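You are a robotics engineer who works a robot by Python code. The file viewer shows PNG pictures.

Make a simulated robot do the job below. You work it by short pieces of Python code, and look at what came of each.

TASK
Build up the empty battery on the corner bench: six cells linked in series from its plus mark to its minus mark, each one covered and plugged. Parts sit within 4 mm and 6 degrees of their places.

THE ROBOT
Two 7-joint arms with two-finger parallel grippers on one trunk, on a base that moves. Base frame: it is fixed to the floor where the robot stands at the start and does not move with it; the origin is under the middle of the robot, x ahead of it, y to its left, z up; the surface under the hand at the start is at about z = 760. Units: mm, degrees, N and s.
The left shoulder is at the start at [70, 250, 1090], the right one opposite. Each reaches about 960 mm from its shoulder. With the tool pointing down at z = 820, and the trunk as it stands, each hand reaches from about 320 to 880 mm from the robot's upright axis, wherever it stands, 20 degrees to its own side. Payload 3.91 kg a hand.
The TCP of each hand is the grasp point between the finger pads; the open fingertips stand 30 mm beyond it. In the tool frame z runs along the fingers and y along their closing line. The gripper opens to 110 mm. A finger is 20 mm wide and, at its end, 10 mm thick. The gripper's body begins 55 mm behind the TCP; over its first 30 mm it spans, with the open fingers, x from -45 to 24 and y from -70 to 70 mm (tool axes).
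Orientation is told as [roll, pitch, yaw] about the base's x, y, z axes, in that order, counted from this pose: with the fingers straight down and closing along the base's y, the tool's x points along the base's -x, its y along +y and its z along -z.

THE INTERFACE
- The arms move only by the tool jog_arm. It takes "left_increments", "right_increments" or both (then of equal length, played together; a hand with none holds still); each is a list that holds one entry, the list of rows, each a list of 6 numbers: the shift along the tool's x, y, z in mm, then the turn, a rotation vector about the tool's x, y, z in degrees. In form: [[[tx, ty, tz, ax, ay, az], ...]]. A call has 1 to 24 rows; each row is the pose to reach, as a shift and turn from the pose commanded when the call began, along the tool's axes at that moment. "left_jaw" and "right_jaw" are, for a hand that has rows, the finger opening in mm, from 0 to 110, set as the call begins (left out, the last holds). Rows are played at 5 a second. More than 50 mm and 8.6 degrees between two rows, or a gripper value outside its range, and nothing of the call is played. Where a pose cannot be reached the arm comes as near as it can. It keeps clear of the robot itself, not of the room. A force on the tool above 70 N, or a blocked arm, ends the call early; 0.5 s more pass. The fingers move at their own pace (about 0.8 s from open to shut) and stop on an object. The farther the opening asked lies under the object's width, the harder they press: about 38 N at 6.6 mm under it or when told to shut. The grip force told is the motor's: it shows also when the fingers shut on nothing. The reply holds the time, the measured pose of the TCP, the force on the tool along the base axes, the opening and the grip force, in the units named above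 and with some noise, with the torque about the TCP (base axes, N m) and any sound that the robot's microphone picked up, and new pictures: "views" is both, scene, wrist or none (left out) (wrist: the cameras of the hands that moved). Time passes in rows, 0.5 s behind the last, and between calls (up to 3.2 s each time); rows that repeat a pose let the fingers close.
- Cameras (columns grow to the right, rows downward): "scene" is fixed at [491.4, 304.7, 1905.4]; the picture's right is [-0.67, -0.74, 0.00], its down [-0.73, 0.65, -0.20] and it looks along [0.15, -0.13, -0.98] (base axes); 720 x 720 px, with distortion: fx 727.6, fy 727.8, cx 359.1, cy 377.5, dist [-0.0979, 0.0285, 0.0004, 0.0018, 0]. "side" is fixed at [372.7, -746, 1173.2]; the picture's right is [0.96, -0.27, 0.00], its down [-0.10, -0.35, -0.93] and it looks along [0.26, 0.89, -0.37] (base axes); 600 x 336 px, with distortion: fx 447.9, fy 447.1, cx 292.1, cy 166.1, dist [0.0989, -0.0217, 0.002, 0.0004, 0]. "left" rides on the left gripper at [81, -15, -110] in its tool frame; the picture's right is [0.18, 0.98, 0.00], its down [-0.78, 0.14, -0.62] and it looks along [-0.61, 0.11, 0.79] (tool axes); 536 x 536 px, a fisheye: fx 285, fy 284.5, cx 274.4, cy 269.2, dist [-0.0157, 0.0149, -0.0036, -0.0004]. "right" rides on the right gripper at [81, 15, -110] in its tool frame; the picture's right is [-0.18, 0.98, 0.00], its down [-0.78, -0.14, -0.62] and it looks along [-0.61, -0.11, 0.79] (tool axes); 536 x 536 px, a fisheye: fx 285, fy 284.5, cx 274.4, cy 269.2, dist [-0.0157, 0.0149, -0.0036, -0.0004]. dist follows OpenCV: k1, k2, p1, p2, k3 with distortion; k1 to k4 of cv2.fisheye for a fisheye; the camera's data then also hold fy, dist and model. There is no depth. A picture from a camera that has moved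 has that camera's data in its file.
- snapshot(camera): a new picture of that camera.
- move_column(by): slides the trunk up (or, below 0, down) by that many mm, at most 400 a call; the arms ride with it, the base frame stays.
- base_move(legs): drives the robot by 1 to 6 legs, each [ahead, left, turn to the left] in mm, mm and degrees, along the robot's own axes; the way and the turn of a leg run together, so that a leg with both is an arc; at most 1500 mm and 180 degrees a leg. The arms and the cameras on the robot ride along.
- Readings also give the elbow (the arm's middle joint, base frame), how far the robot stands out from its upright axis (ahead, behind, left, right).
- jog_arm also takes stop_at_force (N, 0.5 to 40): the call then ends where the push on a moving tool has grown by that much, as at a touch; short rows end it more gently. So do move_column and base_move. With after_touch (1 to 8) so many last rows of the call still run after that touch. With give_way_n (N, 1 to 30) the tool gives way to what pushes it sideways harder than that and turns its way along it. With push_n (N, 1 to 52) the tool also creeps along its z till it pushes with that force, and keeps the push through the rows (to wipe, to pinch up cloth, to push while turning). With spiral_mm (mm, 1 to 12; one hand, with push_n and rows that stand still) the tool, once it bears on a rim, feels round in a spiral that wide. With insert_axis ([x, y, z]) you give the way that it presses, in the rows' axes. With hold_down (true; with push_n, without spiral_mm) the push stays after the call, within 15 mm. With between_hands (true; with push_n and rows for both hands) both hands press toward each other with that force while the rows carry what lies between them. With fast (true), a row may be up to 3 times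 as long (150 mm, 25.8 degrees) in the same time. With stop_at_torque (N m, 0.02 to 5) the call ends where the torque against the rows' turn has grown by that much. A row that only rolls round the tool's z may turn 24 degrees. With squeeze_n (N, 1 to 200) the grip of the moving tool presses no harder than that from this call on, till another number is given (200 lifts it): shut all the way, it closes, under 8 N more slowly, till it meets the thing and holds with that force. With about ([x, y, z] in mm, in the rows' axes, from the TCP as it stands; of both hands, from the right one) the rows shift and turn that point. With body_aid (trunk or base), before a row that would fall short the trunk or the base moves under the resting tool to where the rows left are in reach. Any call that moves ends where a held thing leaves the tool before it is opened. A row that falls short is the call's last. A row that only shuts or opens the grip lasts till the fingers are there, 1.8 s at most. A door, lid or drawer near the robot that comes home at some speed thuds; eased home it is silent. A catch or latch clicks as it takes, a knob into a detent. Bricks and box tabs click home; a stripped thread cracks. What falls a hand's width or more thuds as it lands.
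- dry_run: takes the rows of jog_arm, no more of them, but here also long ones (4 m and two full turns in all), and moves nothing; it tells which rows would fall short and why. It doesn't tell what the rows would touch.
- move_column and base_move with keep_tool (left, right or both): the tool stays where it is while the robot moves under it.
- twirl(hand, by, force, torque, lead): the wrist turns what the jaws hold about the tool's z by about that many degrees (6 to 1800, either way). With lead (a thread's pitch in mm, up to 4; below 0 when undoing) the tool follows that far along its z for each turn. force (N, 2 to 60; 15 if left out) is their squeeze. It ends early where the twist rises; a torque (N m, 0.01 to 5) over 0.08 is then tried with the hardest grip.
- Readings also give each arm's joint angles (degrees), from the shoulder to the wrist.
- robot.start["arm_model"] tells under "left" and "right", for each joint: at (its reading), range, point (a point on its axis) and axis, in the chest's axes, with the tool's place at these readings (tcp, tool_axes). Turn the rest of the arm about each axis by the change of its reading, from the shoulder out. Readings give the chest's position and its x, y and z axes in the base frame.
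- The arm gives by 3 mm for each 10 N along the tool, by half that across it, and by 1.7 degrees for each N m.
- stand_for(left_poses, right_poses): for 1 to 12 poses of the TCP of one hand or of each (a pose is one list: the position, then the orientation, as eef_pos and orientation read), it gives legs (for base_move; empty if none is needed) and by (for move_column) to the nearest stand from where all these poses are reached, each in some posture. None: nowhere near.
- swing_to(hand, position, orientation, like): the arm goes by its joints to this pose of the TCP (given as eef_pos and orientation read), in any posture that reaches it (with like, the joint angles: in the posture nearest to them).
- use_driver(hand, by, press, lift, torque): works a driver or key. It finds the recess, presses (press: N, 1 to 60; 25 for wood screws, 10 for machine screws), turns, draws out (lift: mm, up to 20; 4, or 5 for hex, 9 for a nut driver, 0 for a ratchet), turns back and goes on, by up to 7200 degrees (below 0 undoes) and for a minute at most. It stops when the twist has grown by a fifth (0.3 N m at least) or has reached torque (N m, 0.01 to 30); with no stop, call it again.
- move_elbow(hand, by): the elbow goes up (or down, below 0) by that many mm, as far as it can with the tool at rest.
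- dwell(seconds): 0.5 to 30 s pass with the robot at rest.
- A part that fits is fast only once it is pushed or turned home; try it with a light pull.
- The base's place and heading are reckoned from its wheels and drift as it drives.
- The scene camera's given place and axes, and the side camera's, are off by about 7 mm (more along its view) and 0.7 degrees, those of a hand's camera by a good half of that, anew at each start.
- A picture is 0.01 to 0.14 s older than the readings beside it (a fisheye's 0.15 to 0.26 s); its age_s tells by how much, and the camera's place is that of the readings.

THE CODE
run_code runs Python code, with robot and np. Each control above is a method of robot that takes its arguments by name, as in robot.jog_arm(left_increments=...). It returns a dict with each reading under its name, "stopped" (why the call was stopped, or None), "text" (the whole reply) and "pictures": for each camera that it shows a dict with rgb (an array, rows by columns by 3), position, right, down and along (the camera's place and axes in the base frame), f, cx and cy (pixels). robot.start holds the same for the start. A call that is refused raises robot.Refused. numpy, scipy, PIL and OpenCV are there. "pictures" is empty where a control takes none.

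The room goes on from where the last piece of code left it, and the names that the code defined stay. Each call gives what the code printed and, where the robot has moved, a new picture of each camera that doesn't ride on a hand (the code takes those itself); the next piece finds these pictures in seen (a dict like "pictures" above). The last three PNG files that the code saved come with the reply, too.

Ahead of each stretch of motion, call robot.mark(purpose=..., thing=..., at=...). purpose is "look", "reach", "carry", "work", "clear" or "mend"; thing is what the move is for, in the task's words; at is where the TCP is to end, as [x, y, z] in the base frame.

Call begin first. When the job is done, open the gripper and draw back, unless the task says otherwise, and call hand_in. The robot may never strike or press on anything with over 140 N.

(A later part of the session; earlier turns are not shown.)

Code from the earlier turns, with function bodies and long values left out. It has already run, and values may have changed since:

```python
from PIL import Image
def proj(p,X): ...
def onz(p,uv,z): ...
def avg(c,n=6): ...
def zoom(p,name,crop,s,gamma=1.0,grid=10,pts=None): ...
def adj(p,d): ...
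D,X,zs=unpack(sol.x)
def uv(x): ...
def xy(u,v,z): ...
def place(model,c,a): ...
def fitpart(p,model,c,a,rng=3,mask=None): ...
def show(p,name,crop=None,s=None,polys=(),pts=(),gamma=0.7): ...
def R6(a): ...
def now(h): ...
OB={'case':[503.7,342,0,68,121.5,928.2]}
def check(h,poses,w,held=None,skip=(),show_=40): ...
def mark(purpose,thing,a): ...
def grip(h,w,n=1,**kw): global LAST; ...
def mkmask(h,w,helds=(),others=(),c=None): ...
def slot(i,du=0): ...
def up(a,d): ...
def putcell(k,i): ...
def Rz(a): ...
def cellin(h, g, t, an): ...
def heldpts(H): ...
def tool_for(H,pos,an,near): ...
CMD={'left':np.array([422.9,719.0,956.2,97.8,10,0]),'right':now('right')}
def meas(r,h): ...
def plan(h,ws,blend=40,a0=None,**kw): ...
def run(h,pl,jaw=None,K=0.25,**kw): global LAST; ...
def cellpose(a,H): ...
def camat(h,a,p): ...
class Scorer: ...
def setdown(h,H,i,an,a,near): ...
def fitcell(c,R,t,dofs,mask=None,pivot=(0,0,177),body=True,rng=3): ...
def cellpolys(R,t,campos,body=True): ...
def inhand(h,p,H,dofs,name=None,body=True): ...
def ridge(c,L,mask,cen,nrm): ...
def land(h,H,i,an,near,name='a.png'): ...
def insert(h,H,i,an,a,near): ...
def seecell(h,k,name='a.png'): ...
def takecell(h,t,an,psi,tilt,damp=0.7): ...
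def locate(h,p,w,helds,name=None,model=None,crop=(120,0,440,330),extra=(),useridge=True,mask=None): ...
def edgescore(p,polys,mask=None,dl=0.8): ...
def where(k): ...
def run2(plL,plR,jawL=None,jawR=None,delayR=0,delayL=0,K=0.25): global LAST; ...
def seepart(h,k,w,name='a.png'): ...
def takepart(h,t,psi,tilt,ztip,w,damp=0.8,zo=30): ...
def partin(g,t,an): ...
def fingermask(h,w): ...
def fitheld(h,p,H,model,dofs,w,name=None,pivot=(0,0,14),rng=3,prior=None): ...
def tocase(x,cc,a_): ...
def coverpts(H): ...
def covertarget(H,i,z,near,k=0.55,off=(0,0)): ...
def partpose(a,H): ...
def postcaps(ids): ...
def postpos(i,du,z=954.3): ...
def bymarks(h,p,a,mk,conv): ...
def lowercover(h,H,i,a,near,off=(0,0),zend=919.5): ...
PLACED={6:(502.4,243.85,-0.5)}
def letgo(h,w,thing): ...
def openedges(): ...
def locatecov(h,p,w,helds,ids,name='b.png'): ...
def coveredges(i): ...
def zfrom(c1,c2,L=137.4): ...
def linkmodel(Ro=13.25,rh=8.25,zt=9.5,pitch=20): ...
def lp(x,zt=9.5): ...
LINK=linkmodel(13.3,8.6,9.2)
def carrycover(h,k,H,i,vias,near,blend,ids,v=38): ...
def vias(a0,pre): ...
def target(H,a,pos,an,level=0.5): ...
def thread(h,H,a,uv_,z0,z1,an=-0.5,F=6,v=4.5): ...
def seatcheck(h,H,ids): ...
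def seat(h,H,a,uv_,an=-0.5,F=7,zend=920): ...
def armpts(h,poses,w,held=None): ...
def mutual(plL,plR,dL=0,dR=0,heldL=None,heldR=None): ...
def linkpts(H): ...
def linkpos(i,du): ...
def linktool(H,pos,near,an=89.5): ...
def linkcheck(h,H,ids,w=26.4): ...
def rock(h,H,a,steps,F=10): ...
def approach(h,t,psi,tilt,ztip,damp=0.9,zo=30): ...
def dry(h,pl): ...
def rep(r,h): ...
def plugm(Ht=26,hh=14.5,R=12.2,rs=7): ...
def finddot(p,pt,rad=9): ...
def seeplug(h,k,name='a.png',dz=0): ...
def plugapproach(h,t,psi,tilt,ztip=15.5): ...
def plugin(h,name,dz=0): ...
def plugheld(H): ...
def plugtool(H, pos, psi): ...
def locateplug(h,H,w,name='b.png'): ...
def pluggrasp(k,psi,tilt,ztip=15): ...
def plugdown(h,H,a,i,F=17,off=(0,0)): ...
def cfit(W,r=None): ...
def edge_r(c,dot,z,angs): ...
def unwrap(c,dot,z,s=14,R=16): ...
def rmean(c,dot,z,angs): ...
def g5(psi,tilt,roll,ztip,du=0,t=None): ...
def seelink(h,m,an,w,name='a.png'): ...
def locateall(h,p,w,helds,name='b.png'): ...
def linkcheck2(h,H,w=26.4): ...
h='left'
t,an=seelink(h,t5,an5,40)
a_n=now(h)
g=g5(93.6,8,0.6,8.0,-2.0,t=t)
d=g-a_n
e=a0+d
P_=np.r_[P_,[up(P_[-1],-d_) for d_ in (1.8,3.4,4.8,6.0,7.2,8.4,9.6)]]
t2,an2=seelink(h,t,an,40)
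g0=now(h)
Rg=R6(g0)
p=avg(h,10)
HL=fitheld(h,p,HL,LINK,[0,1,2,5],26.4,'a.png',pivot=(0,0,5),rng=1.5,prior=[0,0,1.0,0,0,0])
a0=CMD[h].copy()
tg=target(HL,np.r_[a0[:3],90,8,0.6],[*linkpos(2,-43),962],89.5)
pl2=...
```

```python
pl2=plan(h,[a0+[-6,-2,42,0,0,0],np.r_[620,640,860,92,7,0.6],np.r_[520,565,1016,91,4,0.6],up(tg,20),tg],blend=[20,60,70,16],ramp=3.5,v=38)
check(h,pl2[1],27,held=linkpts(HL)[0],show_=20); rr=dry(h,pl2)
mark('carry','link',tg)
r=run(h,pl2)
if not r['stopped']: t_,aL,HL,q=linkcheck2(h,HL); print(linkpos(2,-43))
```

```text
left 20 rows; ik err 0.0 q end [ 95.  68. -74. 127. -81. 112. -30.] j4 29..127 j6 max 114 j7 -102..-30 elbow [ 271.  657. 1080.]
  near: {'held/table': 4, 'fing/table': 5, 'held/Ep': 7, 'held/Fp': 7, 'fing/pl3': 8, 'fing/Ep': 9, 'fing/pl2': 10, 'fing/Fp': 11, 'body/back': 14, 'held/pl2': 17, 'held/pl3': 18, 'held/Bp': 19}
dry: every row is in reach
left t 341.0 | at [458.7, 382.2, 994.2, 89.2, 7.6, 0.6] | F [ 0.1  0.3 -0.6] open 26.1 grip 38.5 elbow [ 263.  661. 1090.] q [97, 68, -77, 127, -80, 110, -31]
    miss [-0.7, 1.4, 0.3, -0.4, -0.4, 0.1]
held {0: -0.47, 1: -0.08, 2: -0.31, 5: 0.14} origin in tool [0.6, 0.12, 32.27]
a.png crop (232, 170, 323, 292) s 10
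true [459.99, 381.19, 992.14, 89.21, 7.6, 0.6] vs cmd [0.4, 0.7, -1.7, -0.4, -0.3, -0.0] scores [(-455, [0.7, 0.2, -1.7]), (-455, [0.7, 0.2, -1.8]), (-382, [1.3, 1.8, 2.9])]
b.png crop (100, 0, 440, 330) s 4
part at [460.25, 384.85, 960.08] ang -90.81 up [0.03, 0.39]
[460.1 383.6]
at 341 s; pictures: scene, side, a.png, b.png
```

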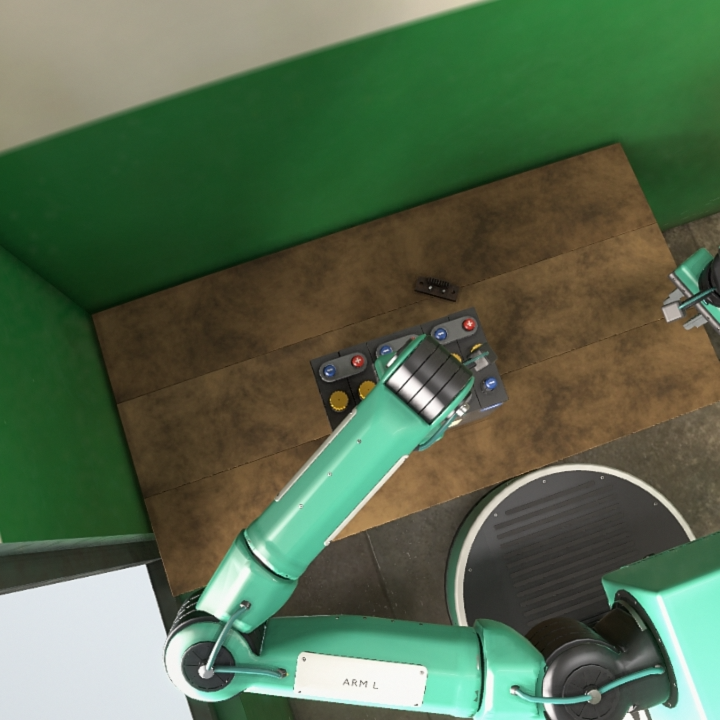

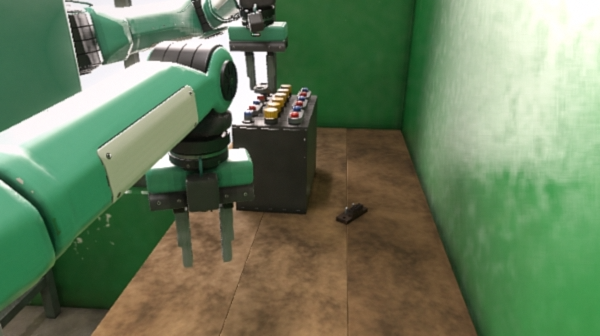

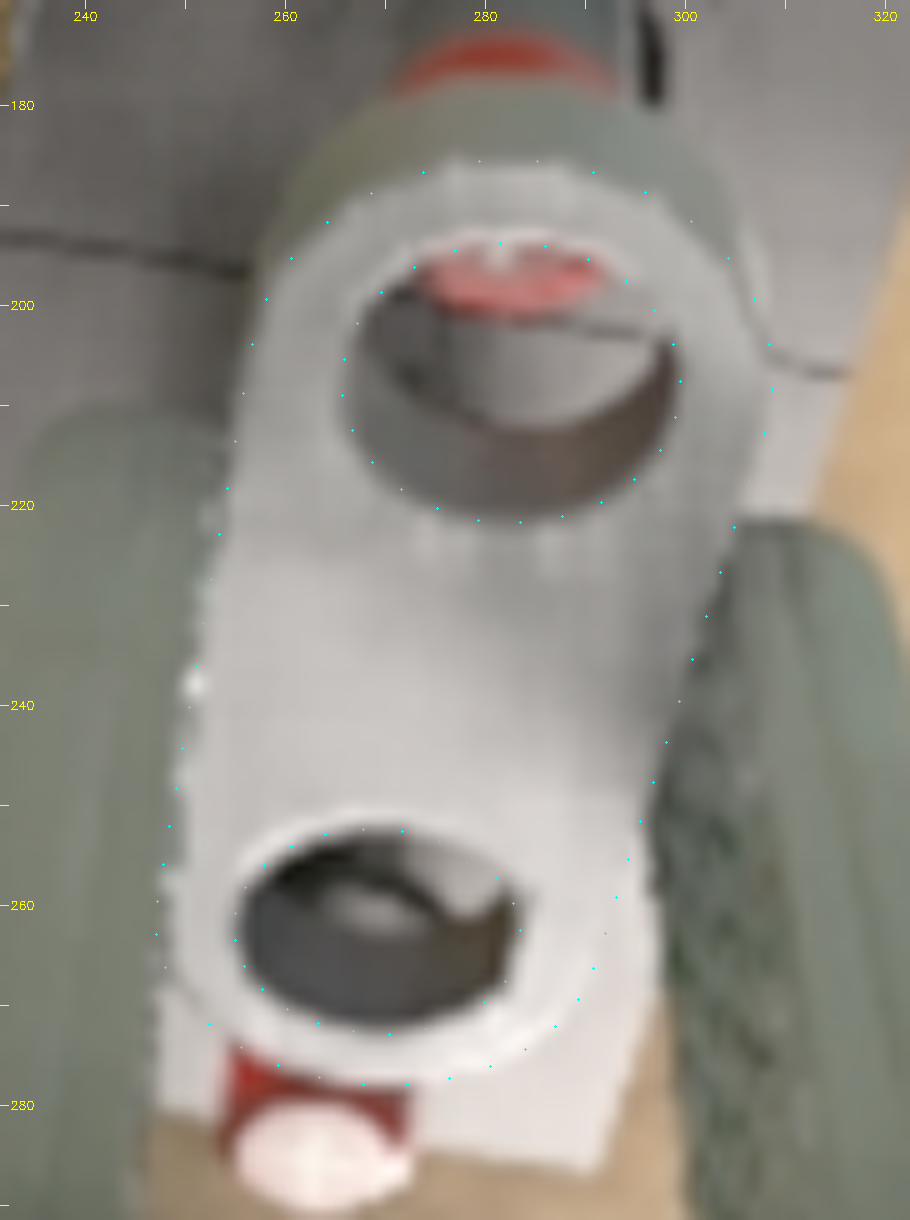

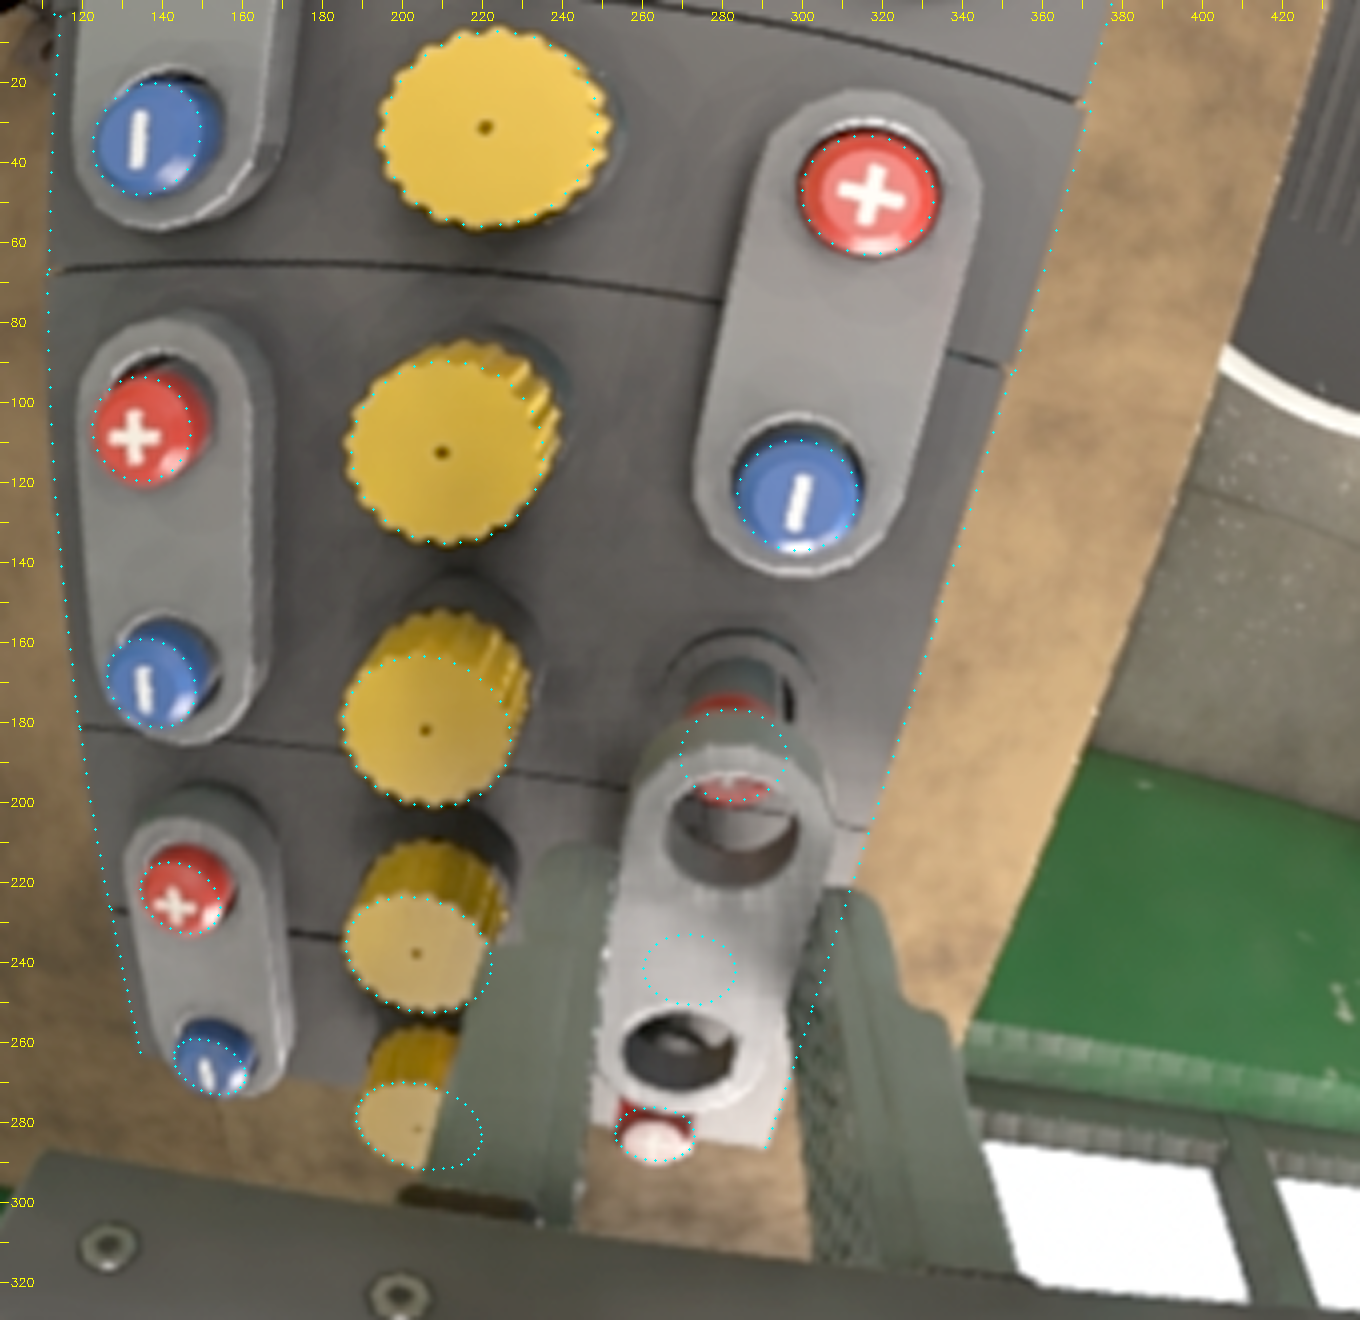

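```python
mark('carry','link',up(aL,-23.6))
r=thread(h,HL,aL,[460.0,383.7],957.5,932.5,an=89.5,F=7)
t_,aL,HL,q=linkcheck2(h,HL)
```

```text
left t 343.2 | at [458.0, 380.7, 971.4, 89.9, 8.0, 0.8] | F [ 0.6 -0.6  0. ] open 26.1 grip 37.8 elbow [ 264.  661. 1080.] q [95, 69, -78, 129, -83, 108, -30]
    ["stopped in row 9 (left hand): the force on the tool changed by as much as was asked; the commanded pose now lies on the row's line, as far along as the tool got"]
    miss [-1.1, 0.4, 6.2, 0.3, 0.2, 0.2]
held {0: 0.07, 1: -0.07, 2: 0.1, 5: 0.15} origin in tool [0.65, 0.19, 32.16]
a.png crop (232, 170, 323, 293) s 10
true [460.15, 380.23, 968.83, 89.7, 8.0, 0.55] vs cmd [0.4, 0.3, -1.9, 0.2, 0.2, -0.1] scores [(-368, [1.0, 0.1, -1.9]), (-368, [1.0, 0.1, -1.9]), (-312, [1.5, 1.9, 1.5])]
b.png crop (100, 0, 440, 330) s 4
part at [460.29, 384.05, 936.89] ang -90.16 up [0.07, -0.01]
at 343 s; pictures: scene, side, a.png, b.png
```

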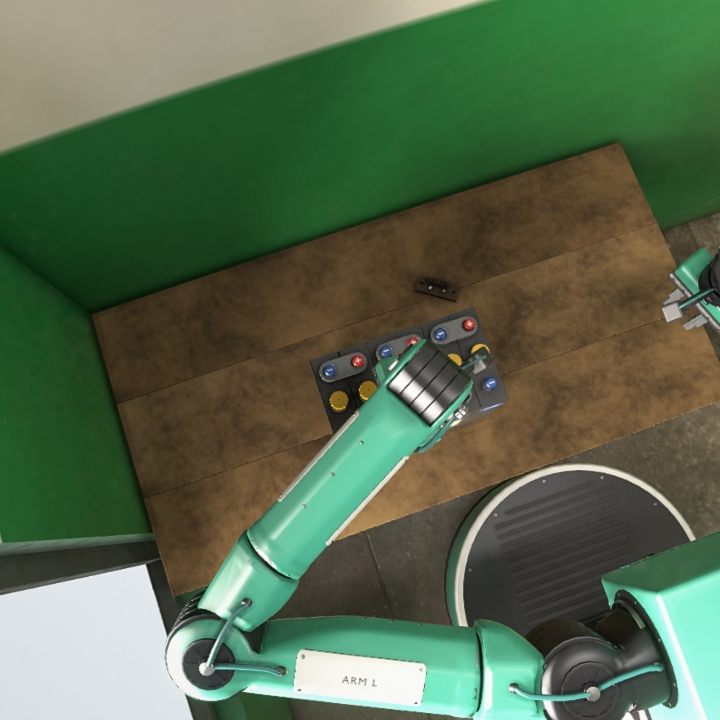

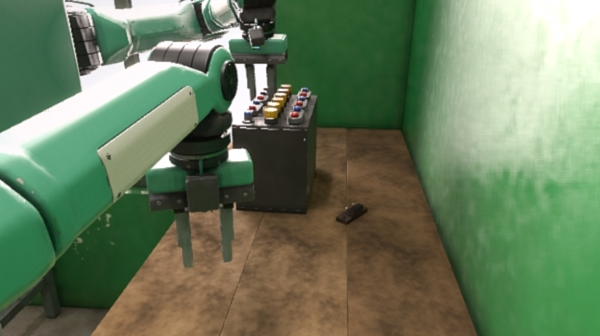

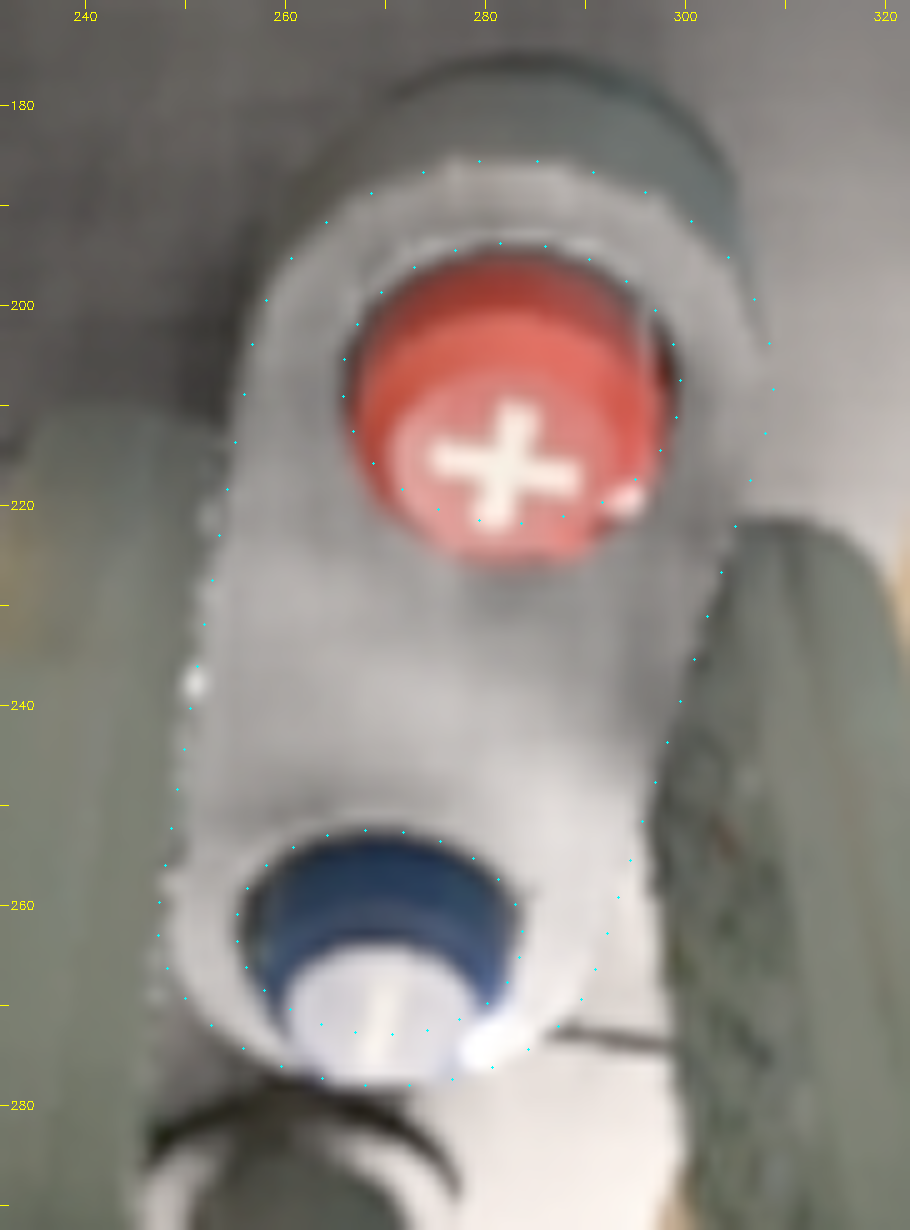

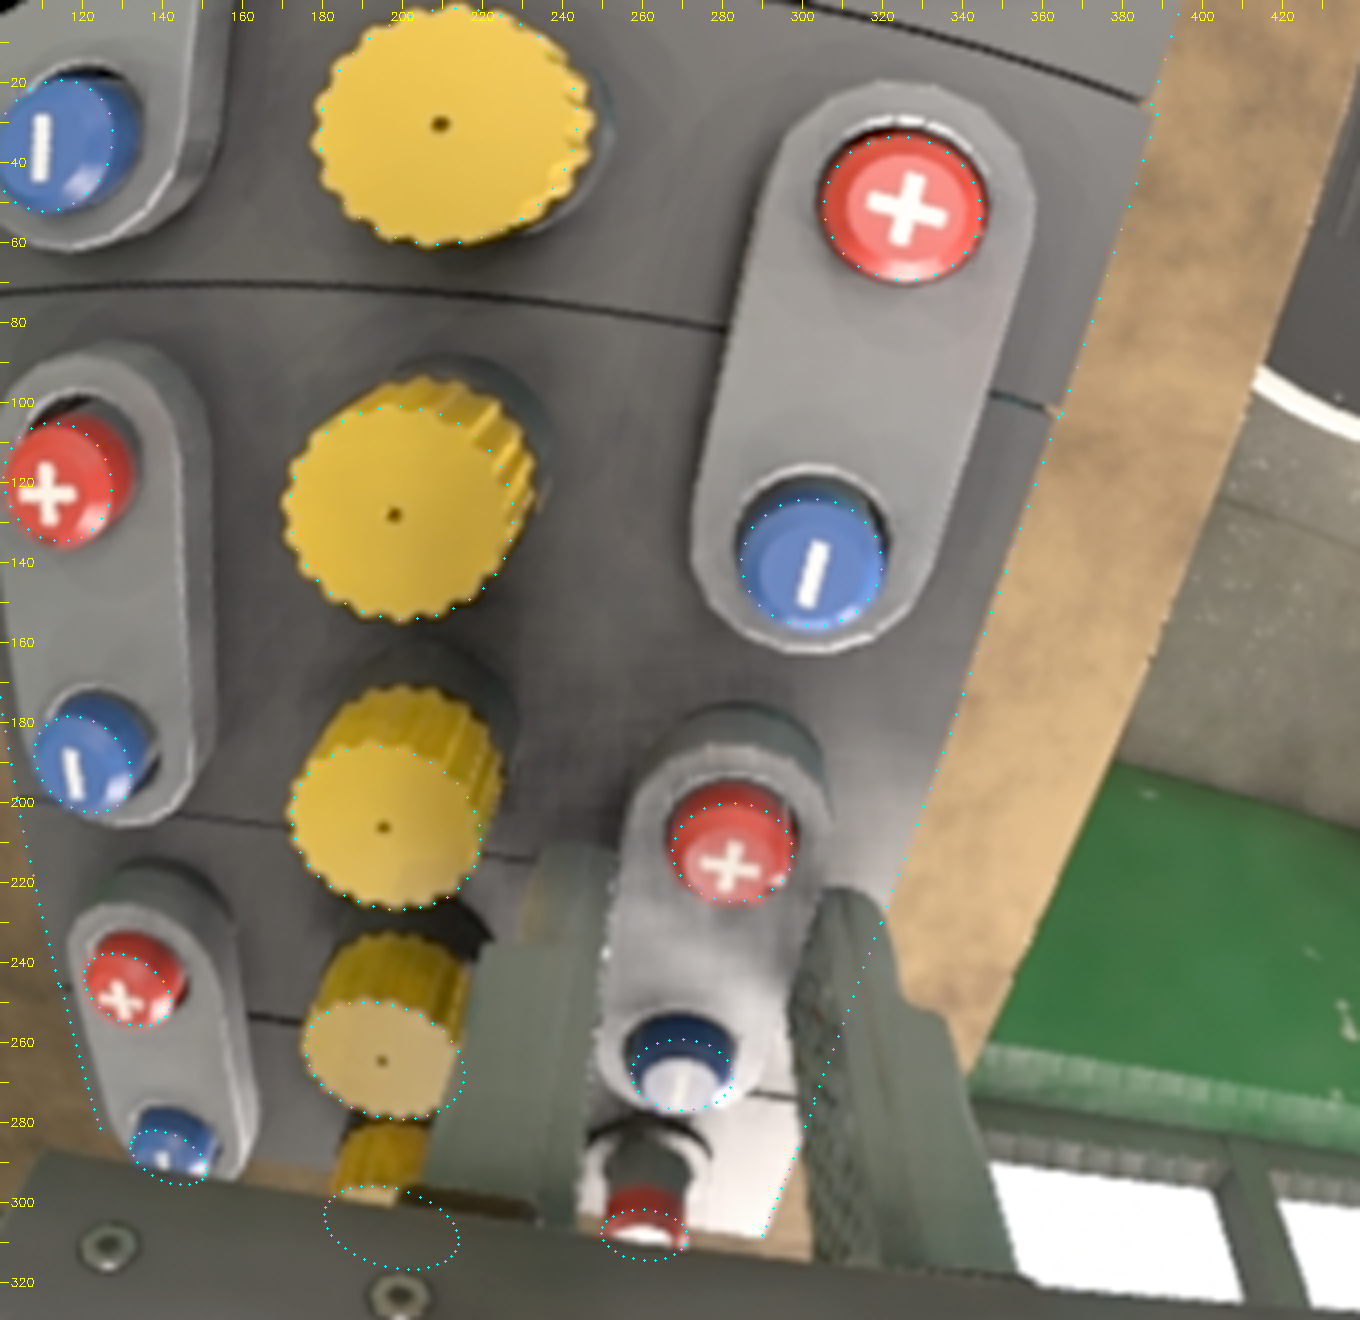

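```python
OB['lk23']=np.array([460.2,383.8,0,13.3,33.3,946]); CMD[h]=aL.copy()
park=np.r_[520,600,1030,85,0,0]
plL=plan(h,[up(aL,48),park],blend=[22],a0=aL); plL=(plL[0],np.r_[aL[None],plL[1]])
check(h,plL[1],34,skip=('Ep','Fp','lk23'),show_=50); dry(h,plL)
```

```text
left 11 rows; ik err 0.0 q end [ 97.  80. -75.  96. -86. 112. -77.] j4 96..127 j6 max 113 j7 -77..-31 elbow [ 188.  685. 1079.]
  near: {'fing/pl3': 3, 'fing/pl2': 3, 'fing/case': 5, 'elbow/left': 26, 'fing/pl1': 32, 'fing/pl4': 34, 'fing/Dp': 35, 'fing/lk45': 36, 'fing/Bp': 38, 'fing/lk34': 45, 'fing/lk12': 45}
dry: every row is in reach
at 343 s; pictures: scene, side
```

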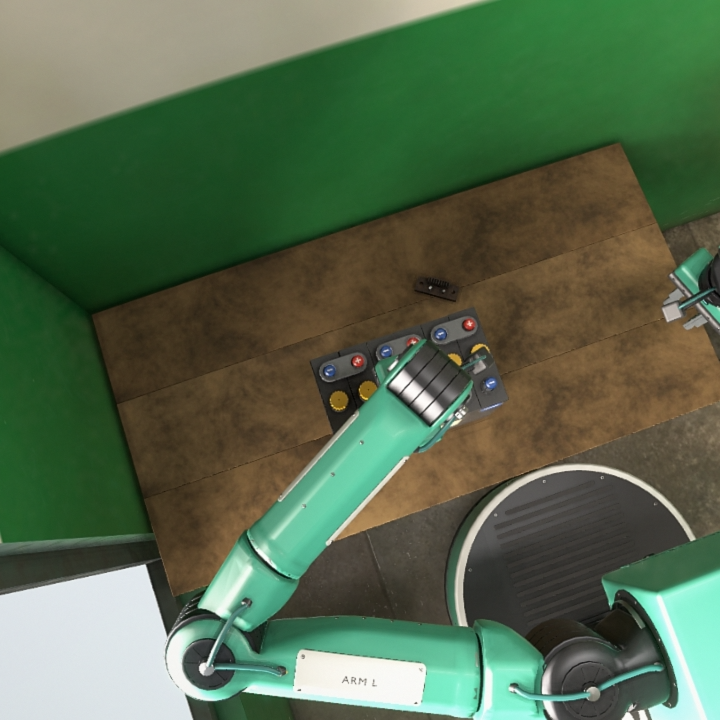

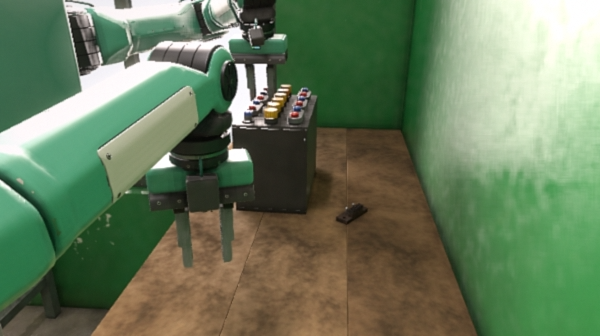

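```python
mark('clear','link',park)
r=run(h,plL,34)
ps=avg('scene',16); zoom(ps,'a.png',(295,265,525,475),5,0.7)
pd=avg('side',16); zoom(pd,'b.png',(225,75,325,140),12,0.8)
Image.fromarray(avg('left',8)['rgb']).resize((1072,1072),Image.BICUBIC).save('c.png')
```

```text
left t 346.3 | at [518.1, 601.3, 1030.7, 85.1, 0.0, 0.2] | F [ 0.1  0.2 -0.5] open 34.5 grip 0.0 elbow [ 182.  691. 1077.] q [93, 81, -70, 98, -86, 112, -77]
    miss [-1.8, 0.7, 1.2, 0.1, 0.0, 0.3]
at 346 s; pictures: scene, side, a.png, b.png, c.png
```

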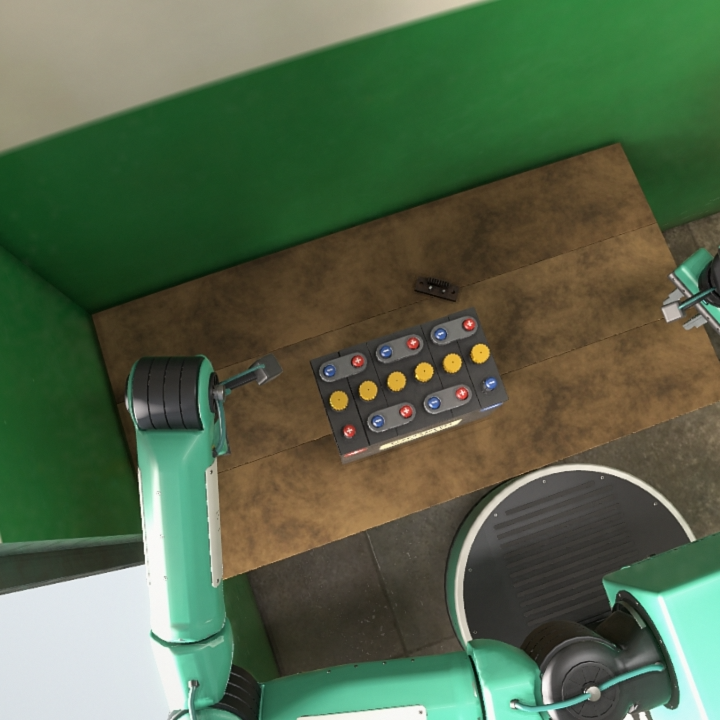

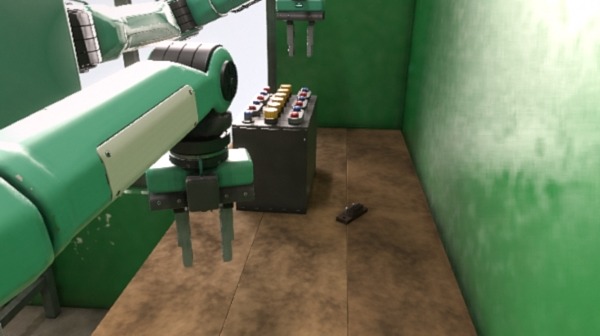

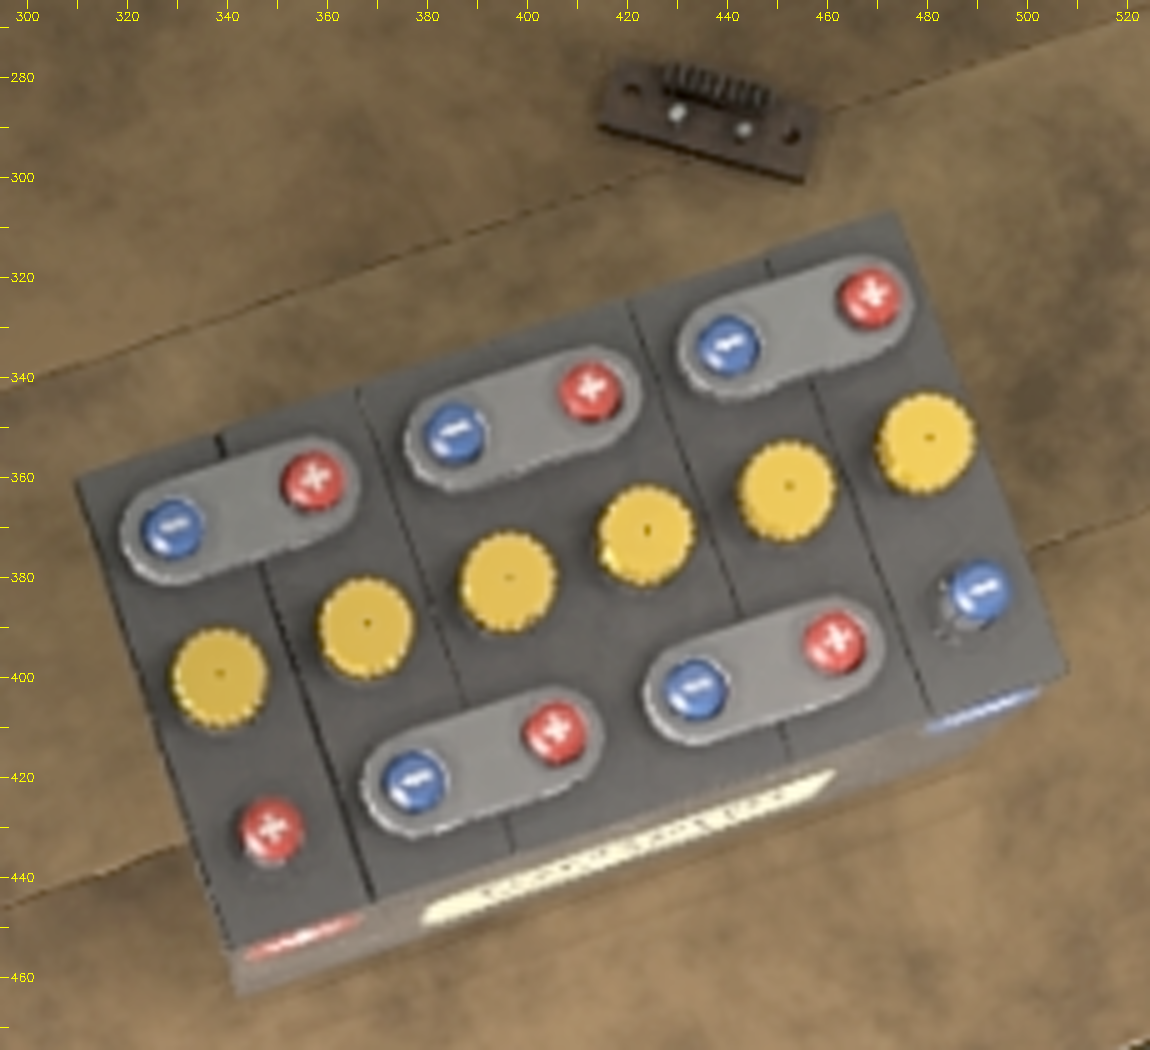

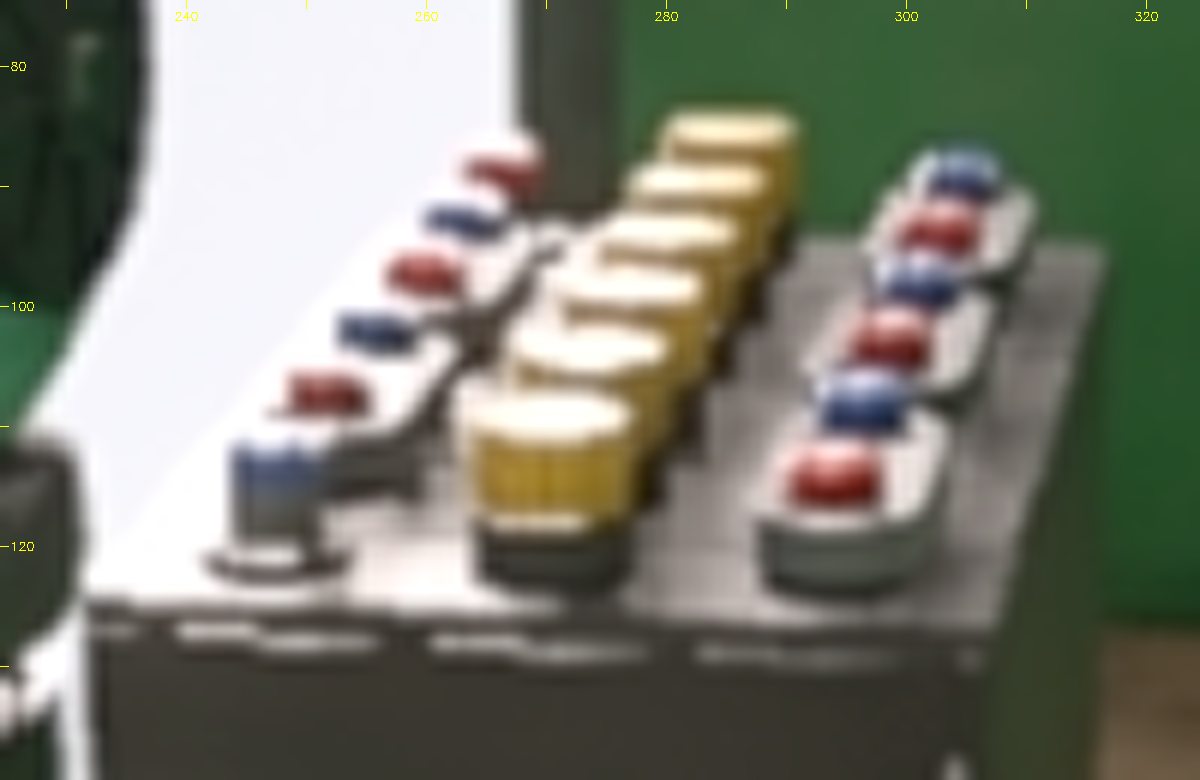

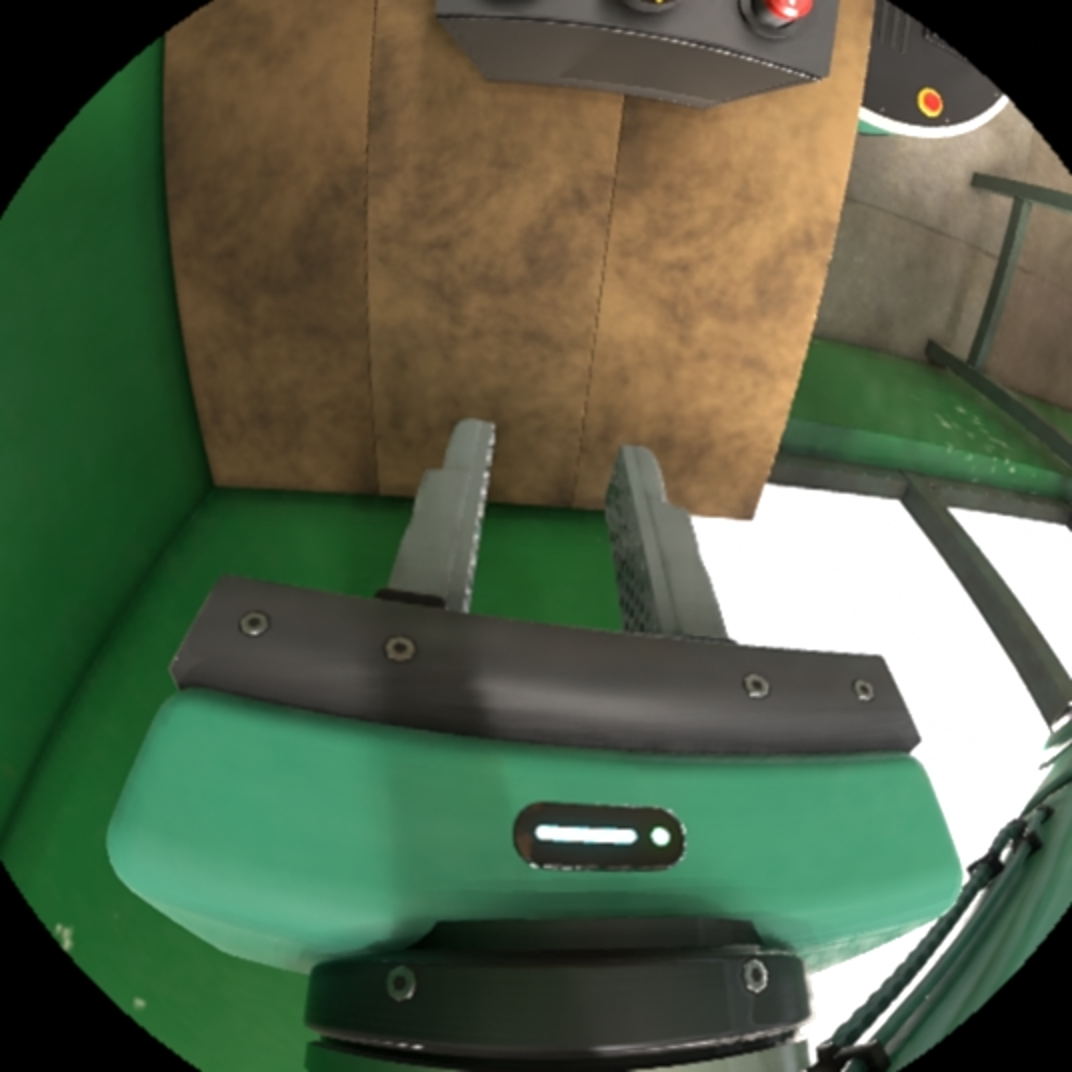

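```python
cs=adj(ps,D['scene']); cd=adj(pd,D['side'])
print('side plug tops predicted',proj(cd,np.array([xy(*PLACED[i][:2],957.8) for i in range(1,7)]))[:,1].round(1),'seen',np.round(75+np.array([128,180,230,286,347,414])/12-.5,1))
for i in range(1,7):
    d_,s_=finddot(cs,proj(cs,xy(*PLACED[i][:2],957.8))[0],2); print('plug',i,(uv(onz(cs,d_[None],957.8))[0][:2]-slot(i,0)[:2]).round(1))
for i,du in ((1,43),(2,-43),(3,43),(4,-43),(5,43)):
    c0=linkpos(i,du); m_,a_=fitpart(cs,LINK,xy(*c0,936.6),89.5-23.3,2,None); print('link',i,i+1,(uv(m_)[:2]-c0).round(1),'angle off',round(a_+23.3-89.5,1))
c0=adj(robot.start['pictures']['scene'],D['scene']); im=np.concatenate([c0['rgb'][250:480,290:530],ps['rgb'][250:480,290:530]],1); Image.fromarray(im).resize((1440,690),Image.BICUBIC).save('a.png')
```

```text
side plug tops predicted [ 85.6  89.6  93.9  98.5 103.5 109. ] seen [ 85.2  89.5  93.7  98.3 103.4 109. ]
plug 1 [-1.3  2. ]
plug 2 [-0.4  0.6]
plug 3 [-0.4  0.7]
plug 4 [0.2 1.3]
plug 5 [0.1 0.9]
plug 6 [1.1 0.2]
link 1 2 [-1.2  3.9] angle off 0.8
link 2 3 [-0.6  0.8] angle off -1.0
link 3 4 [-1.1  1.8] angle off 0.3
link 4 5 [-1.4  1.2] angle off 0.3
link 5 6 [0.  1.9] angle off 0.6
at 346 s; pictures: a.png
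```

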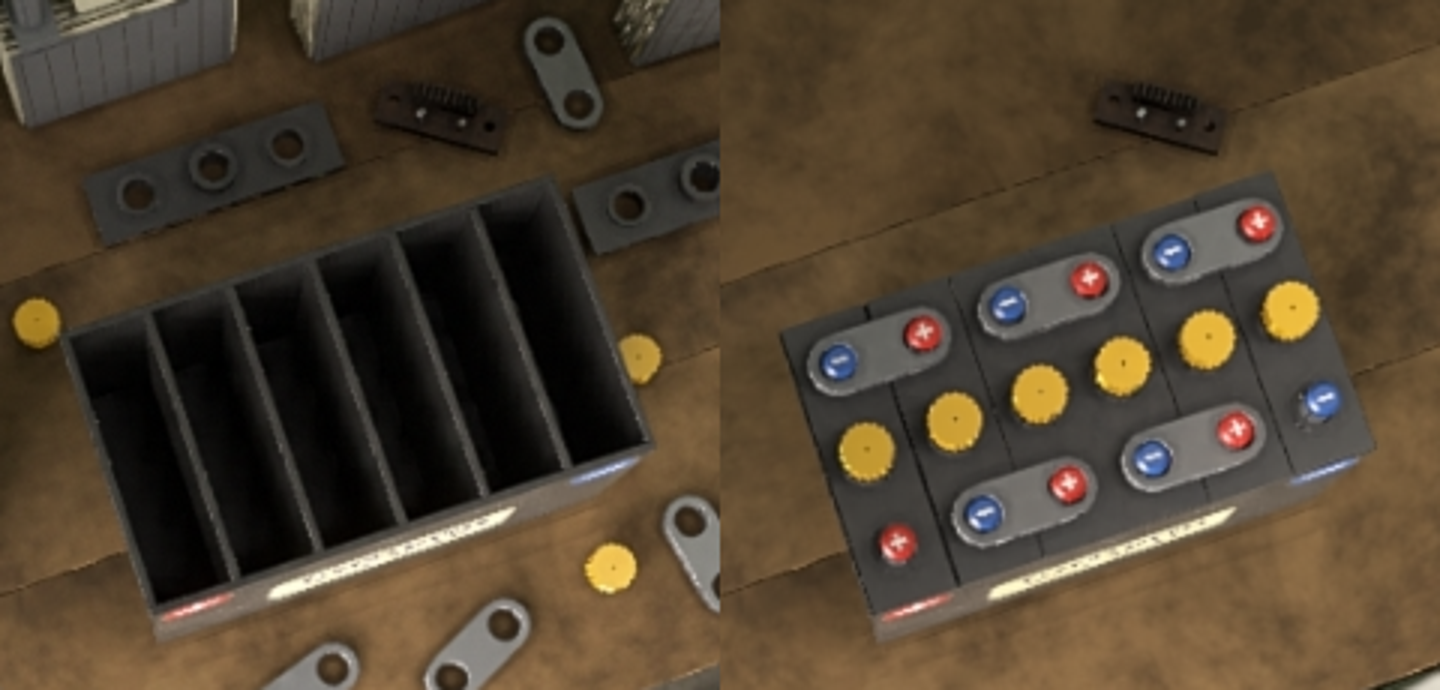

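```python
mask=mkmask('left',26.4,linkpts(HL),[],q)
for i,du in ((1,43),(3,43),(4,-43)):
    c0=(slot(i,du)[:2]+slot(i+1,du)[:2])/2; m_,a_=fitpart(q,LINK,xy(*c0,936.6),89.5-23.3,3,mask); print('link',i,i+1,'from nominal',(uv(m_)[:2]-c0).round(1),'angle off',round(a_+23.3-89.5,1))
    if i==1: show(q,'a.png',(105,205,180,305),10,place(LINK,m_,a_))
zoom(ps,'b.png',(312,345,375,390),14,0.7)
```

```text
link 1 2 from nominal [-0.8 -0.3] angle off 0.9
a.png crop (105, 205, 180, 305) s 10
link 3 4 from nominal [-0.4 -0.8] angle off -0.1
link 4 5 from nominal [-0.1 -0. ] angle off -0.1
at 346 s; pictures: a.png, b.png
```

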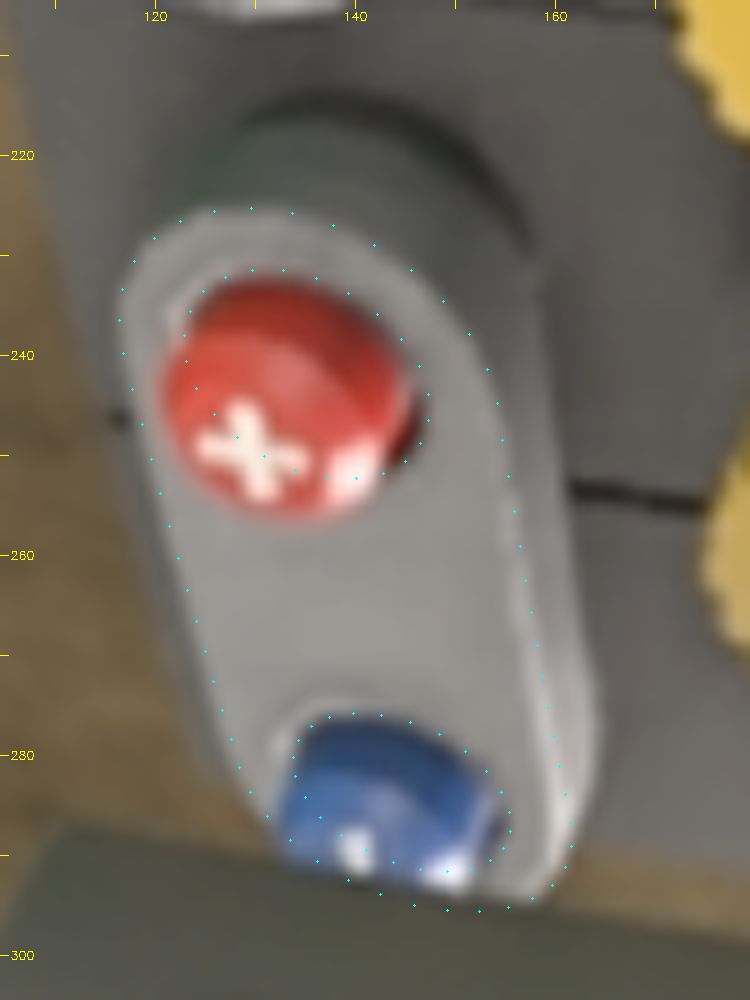

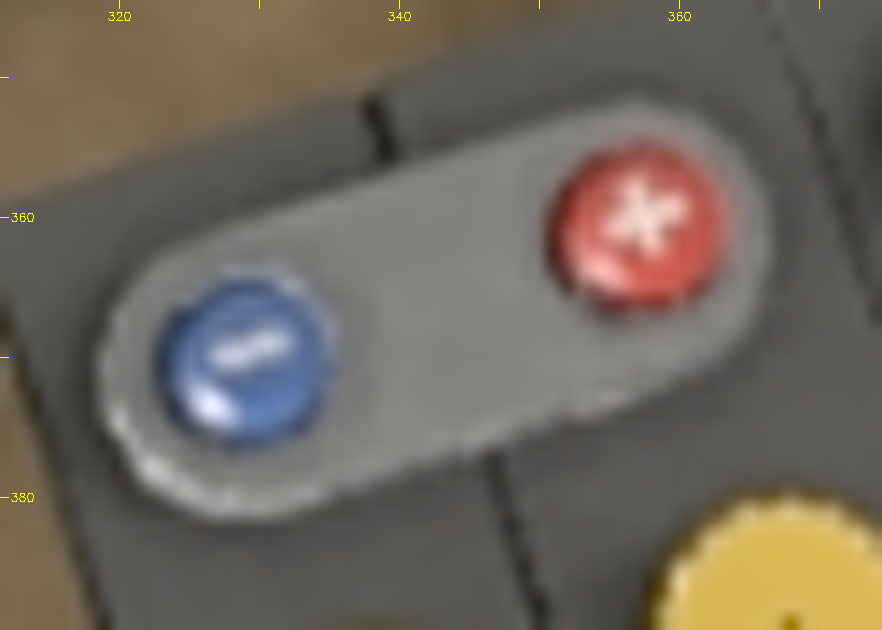

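Request:
hand_in()

```text
Handed in.
```

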